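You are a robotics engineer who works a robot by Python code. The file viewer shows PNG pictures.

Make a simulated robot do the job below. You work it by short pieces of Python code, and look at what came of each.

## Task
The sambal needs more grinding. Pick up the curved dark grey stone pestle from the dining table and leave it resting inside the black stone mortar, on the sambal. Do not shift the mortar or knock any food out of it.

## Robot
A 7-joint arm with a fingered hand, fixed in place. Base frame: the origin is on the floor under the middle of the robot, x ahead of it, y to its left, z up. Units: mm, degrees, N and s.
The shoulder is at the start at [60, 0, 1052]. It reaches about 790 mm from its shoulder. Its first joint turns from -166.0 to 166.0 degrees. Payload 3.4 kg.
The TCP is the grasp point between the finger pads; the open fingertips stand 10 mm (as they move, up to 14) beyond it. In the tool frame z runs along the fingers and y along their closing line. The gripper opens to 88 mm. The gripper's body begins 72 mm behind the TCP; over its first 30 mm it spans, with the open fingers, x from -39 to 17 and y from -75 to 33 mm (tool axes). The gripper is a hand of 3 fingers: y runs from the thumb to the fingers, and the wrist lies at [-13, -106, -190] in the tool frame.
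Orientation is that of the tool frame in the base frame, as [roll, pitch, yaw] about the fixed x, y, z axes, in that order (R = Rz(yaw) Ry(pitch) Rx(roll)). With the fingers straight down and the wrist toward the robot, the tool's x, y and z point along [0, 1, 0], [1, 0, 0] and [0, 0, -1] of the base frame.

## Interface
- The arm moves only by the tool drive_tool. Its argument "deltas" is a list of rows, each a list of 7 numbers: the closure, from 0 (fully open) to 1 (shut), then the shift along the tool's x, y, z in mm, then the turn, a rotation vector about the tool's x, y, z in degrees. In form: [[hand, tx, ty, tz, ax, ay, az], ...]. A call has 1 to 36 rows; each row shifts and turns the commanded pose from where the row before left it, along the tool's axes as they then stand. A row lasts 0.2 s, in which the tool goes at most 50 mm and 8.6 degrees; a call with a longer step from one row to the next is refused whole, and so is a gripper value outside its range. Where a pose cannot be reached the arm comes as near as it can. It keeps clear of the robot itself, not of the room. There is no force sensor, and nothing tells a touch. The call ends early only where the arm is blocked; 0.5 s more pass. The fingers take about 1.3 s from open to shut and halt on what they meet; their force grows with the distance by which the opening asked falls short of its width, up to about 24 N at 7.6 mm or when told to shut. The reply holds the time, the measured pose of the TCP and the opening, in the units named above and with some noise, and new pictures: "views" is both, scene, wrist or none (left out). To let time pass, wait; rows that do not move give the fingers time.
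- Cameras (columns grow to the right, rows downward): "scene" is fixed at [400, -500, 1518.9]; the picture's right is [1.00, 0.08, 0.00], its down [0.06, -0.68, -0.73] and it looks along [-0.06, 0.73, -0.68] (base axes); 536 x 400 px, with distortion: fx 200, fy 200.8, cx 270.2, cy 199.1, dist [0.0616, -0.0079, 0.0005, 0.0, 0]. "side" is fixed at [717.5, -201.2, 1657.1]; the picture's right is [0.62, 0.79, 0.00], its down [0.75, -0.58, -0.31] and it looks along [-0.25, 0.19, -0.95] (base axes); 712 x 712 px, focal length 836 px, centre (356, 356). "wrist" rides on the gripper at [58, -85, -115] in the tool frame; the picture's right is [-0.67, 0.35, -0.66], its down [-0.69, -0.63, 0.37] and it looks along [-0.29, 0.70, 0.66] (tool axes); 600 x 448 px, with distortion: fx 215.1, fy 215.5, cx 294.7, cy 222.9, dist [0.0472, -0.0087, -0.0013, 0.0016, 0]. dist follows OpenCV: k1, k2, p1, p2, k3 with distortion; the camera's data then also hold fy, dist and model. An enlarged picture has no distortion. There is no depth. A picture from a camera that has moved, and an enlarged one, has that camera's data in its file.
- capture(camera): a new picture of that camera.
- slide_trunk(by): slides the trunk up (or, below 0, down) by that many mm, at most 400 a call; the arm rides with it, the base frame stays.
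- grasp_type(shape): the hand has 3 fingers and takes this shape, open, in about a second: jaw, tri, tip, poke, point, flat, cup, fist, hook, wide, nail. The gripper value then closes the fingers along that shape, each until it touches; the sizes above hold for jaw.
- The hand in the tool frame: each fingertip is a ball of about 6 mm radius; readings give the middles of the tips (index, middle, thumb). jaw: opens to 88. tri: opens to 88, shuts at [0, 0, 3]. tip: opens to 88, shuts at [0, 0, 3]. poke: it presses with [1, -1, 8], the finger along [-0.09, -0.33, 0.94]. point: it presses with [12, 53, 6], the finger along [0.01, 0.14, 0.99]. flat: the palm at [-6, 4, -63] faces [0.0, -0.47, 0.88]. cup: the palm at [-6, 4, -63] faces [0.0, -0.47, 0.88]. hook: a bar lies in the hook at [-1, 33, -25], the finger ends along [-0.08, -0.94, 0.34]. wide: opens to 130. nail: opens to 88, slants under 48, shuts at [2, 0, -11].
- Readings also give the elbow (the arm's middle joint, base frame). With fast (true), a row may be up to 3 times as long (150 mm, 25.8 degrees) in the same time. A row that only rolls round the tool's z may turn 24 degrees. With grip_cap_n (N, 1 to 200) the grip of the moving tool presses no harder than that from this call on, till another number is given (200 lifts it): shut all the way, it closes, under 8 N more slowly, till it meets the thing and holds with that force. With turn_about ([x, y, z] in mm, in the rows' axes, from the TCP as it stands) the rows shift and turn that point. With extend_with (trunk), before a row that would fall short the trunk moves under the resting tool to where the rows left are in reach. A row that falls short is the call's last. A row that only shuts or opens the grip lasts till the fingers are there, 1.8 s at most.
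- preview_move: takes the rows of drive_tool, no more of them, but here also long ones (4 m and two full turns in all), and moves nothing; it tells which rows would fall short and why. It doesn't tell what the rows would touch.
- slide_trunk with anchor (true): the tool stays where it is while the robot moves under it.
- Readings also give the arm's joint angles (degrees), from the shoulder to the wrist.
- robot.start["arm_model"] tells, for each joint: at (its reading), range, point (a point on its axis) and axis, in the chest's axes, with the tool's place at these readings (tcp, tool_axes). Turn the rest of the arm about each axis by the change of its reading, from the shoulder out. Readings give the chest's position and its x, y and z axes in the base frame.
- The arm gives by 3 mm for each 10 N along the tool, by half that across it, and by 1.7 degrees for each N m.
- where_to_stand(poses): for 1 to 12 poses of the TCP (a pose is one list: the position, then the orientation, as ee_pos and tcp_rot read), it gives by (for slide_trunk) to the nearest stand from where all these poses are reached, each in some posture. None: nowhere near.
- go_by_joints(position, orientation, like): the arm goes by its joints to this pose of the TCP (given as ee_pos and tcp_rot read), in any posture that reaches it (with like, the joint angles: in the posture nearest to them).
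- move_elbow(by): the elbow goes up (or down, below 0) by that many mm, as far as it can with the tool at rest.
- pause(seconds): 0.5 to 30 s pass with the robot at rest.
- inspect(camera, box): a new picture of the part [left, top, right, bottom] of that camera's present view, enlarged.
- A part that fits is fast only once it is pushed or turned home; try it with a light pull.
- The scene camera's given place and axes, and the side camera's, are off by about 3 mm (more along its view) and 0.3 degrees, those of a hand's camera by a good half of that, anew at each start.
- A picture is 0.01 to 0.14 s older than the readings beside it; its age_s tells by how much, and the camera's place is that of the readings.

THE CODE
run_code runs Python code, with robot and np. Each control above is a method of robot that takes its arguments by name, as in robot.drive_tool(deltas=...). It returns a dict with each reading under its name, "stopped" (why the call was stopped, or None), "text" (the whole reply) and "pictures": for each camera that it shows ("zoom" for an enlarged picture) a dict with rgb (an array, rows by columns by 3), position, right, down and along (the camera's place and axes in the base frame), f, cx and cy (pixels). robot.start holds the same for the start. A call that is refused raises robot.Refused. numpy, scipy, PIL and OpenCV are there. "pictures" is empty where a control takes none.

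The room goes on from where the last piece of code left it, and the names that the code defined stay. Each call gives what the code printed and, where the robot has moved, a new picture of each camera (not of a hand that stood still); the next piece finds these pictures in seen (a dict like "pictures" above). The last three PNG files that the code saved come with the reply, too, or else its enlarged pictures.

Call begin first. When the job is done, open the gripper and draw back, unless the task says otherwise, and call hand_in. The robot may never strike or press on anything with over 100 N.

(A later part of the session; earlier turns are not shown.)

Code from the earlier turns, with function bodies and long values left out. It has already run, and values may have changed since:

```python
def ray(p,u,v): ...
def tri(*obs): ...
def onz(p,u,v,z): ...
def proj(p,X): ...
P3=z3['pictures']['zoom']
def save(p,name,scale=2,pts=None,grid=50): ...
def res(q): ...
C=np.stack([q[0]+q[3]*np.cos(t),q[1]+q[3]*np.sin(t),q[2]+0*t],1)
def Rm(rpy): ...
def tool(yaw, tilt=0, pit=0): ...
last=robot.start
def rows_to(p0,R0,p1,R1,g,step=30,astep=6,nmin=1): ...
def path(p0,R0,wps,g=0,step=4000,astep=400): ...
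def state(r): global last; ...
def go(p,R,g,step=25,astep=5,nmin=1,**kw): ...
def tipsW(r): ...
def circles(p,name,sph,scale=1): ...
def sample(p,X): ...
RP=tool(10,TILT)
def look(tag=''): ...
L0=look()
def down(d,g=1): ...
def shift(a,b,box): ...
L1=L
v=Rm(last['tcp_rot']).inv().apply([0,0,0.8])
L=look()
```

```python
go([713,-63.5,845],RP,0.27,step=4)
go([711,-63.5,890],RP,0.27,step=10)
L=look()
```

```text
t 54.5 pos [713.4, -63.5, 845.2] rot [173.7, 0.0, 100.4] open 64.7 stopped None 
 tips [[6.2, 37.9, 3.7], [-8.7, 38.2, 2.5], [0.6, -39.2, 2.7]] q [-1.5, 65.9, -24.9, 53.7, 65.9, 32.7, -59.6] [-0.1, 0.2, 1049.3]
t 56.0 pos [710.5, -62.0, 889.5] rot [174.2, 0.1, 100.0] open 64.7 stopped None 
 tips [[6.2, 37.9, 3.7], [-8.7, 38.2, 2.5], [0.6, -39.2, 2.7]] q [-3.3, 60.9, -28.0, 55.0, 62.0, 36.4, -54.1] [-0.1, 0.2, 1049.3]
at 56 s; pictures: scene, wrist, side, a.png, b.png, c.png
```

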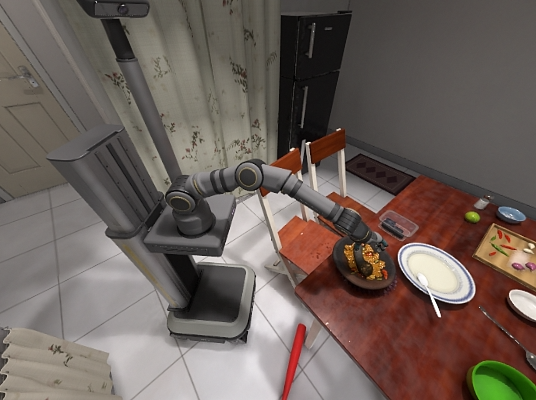

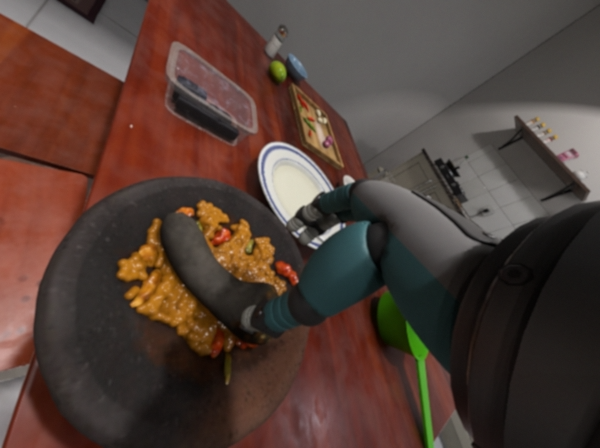

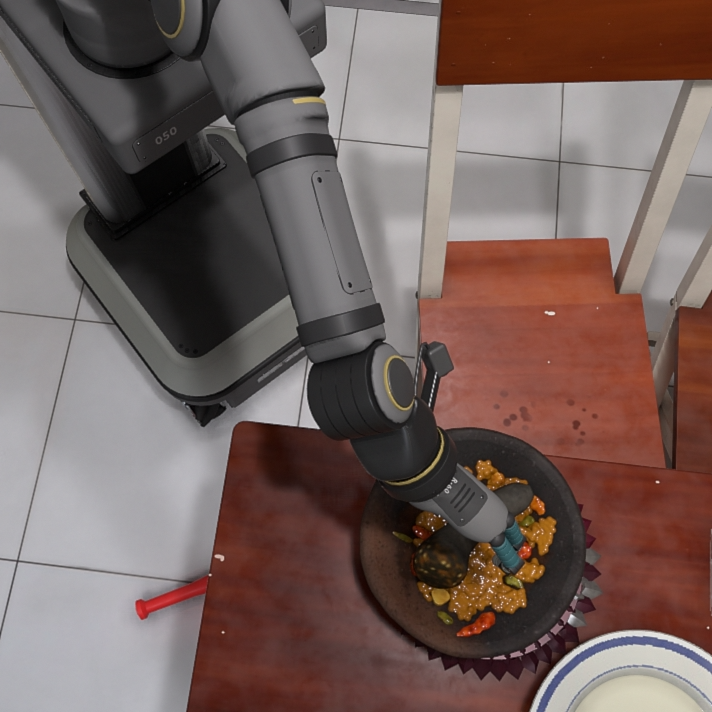

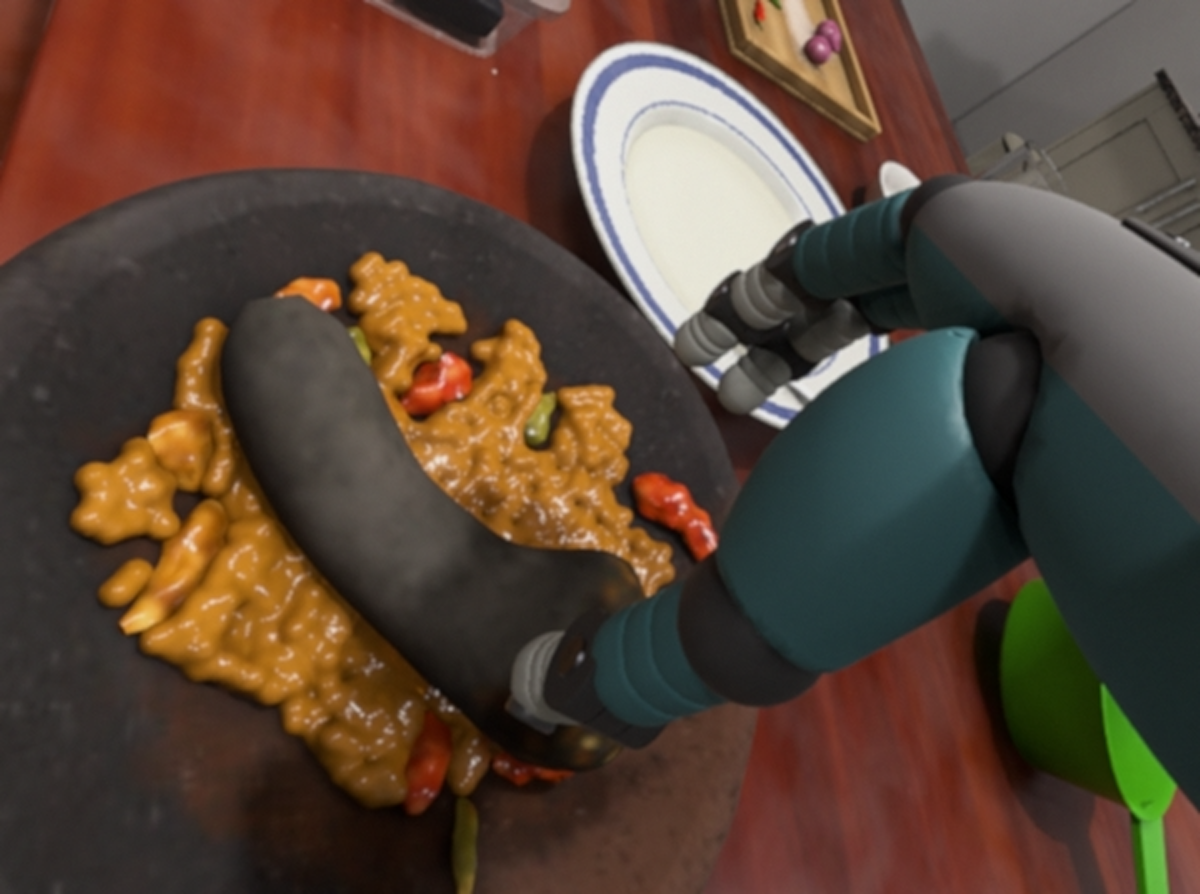

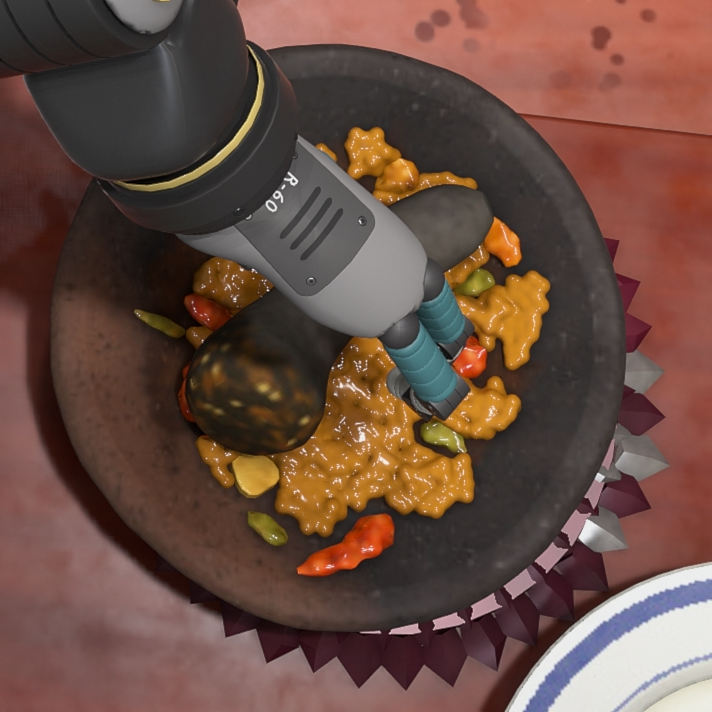

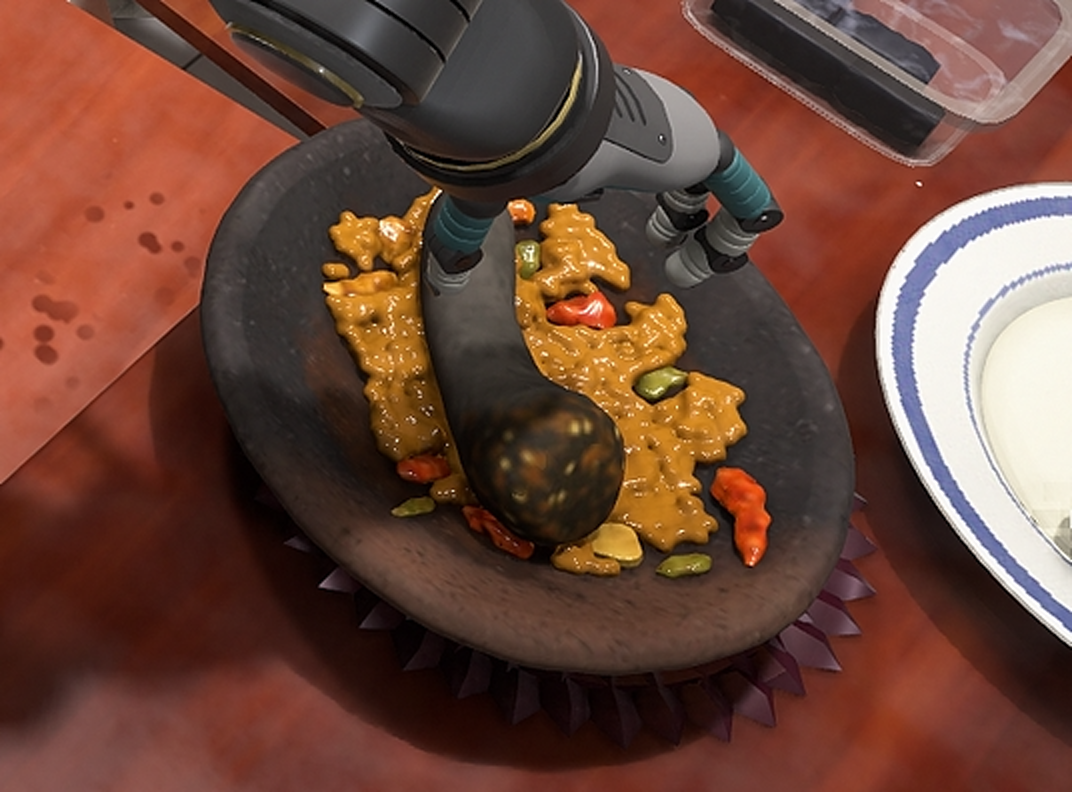

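```python
go([660,-70,970],RP,0,step=20)
go([480,-80,1060],tool(0,0),0,step=25)
La=look()
state(robot.pause(seconds=3))
L=look()
print('pestle drift',shift(La[1],L[1],(180,330,340,470)),'mortar vs start',shift(P3,L[1],(540,400,660,540)),shift(P3,L[1],(100,40,300,130)))
save(L[1],'b.png',1,proj(L[1],C))
save(robot.inspect(camera='side',box=[170,300,712,712])['pictures']['zoom'],'a.png',1)
```

```text
t 61.4 pos [659.7, -70.2, 969.7] rot [174.0, 0.1, 100.0] open 80.3 stopped None 
 tips [[5.2, 49.4, 1.9], [-10.3, 49.6, 3.7], [0.2, -51.8, 1.0]] q [-8.2, 42.4, -32.1, 73.6, 60.2, 39.0, -57.9] [0.2, 0.8, 1051.6]
t 63.8 pos [479.2, -79.5, 1060.8] rot [179.6, 0.0, 90.0] open 80.3 stopped None 
 tips [[5.2, 49.4, 1.9], [-10.3, 49.6, 3.7], [0.2, -51.8, 1.0]] q [-32.5, -4.8, -46.8, 111.2, 9.9, 36.2, -21.6] [-0.3, 0.7, 1051.6]
t 68.7 pos [479.4, -79.6, 1061.3] rot [179.8, 0.1, 90.2] open 80.3 stopped None 
 tips [[5.2, 49.4, 1.9], [-10.3, 49.6, 3.7], [0.2, -51.8, 1.0]] q [-32.4, -4.7, -46.8, 111.0, 10.0, 36.4, -21.7] [-0.1, 0.1, 1051.5]
pestle drift (0, 0, 1.0) mortar vs start (0, 0, 1.0) (0, 0, 1.0)
at 71 s; pictures: scene, wrist, side, c.png, b.png, a.png
```

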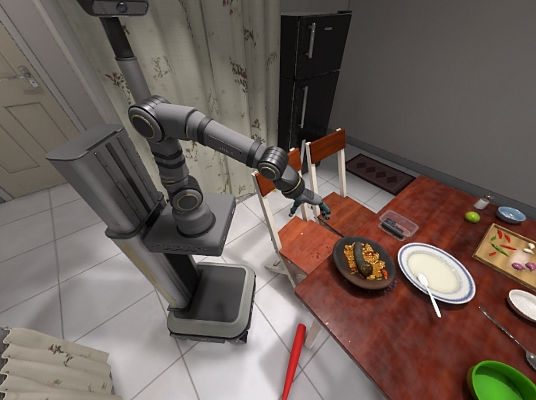

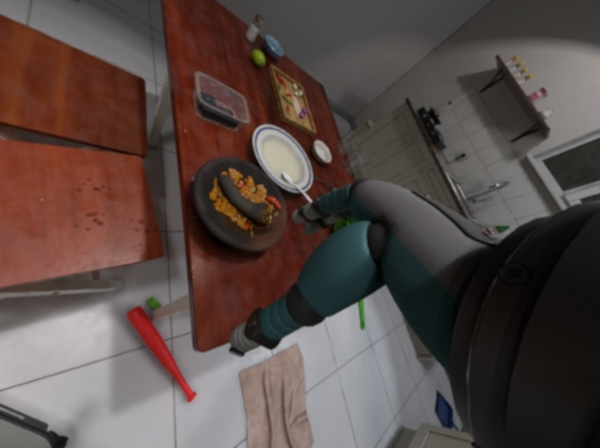

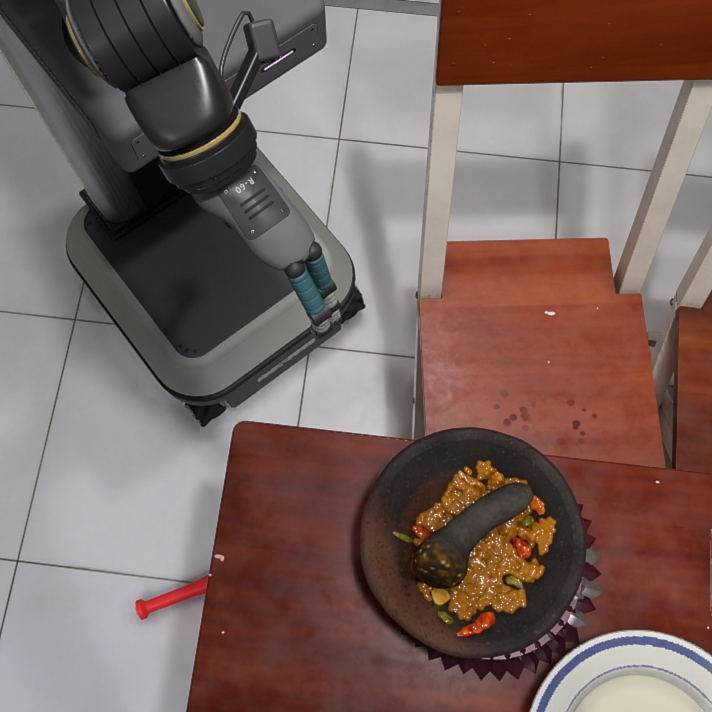

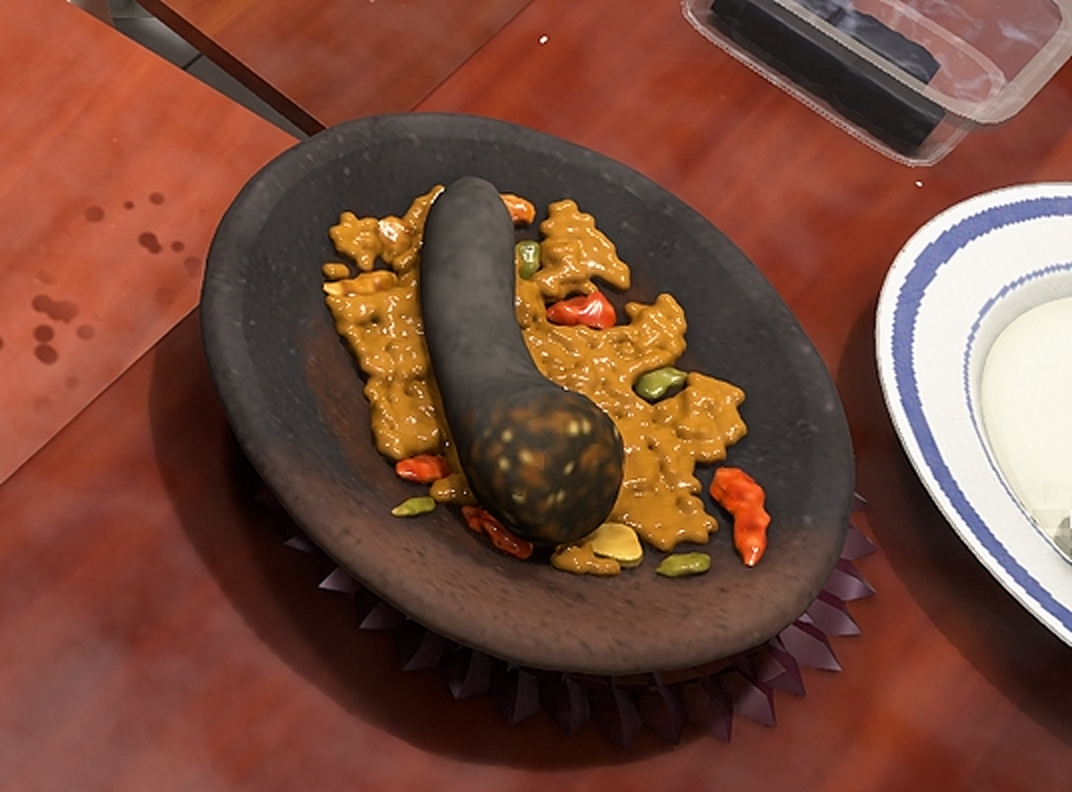

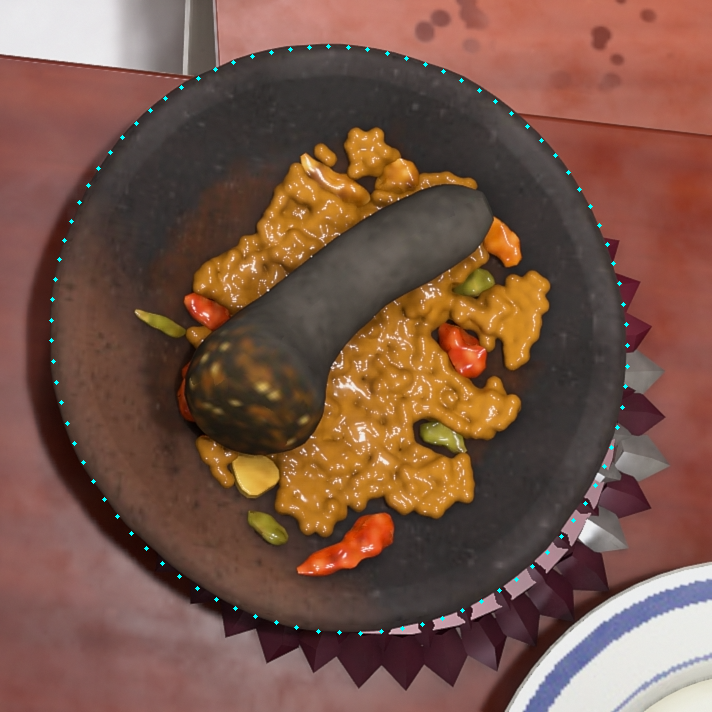

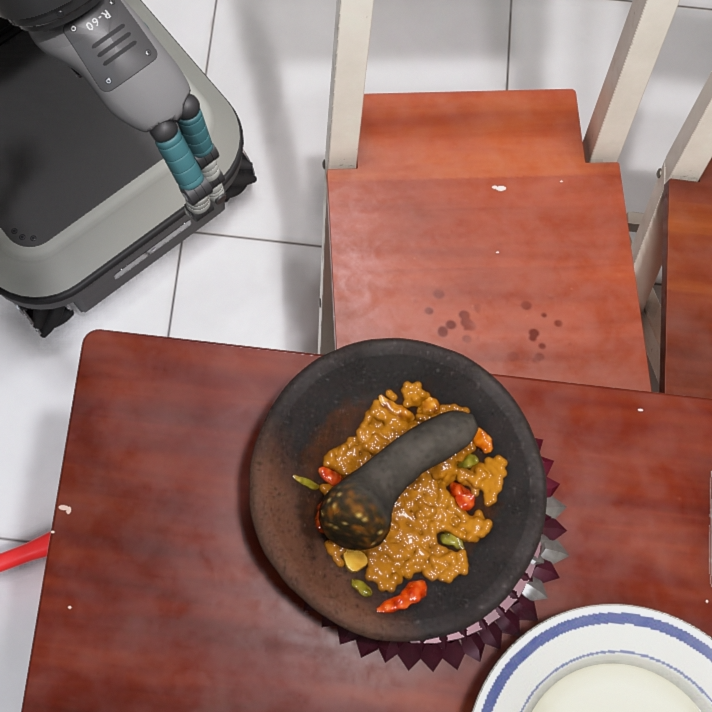

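Request:
hand_in()

```text
Handed in.
```

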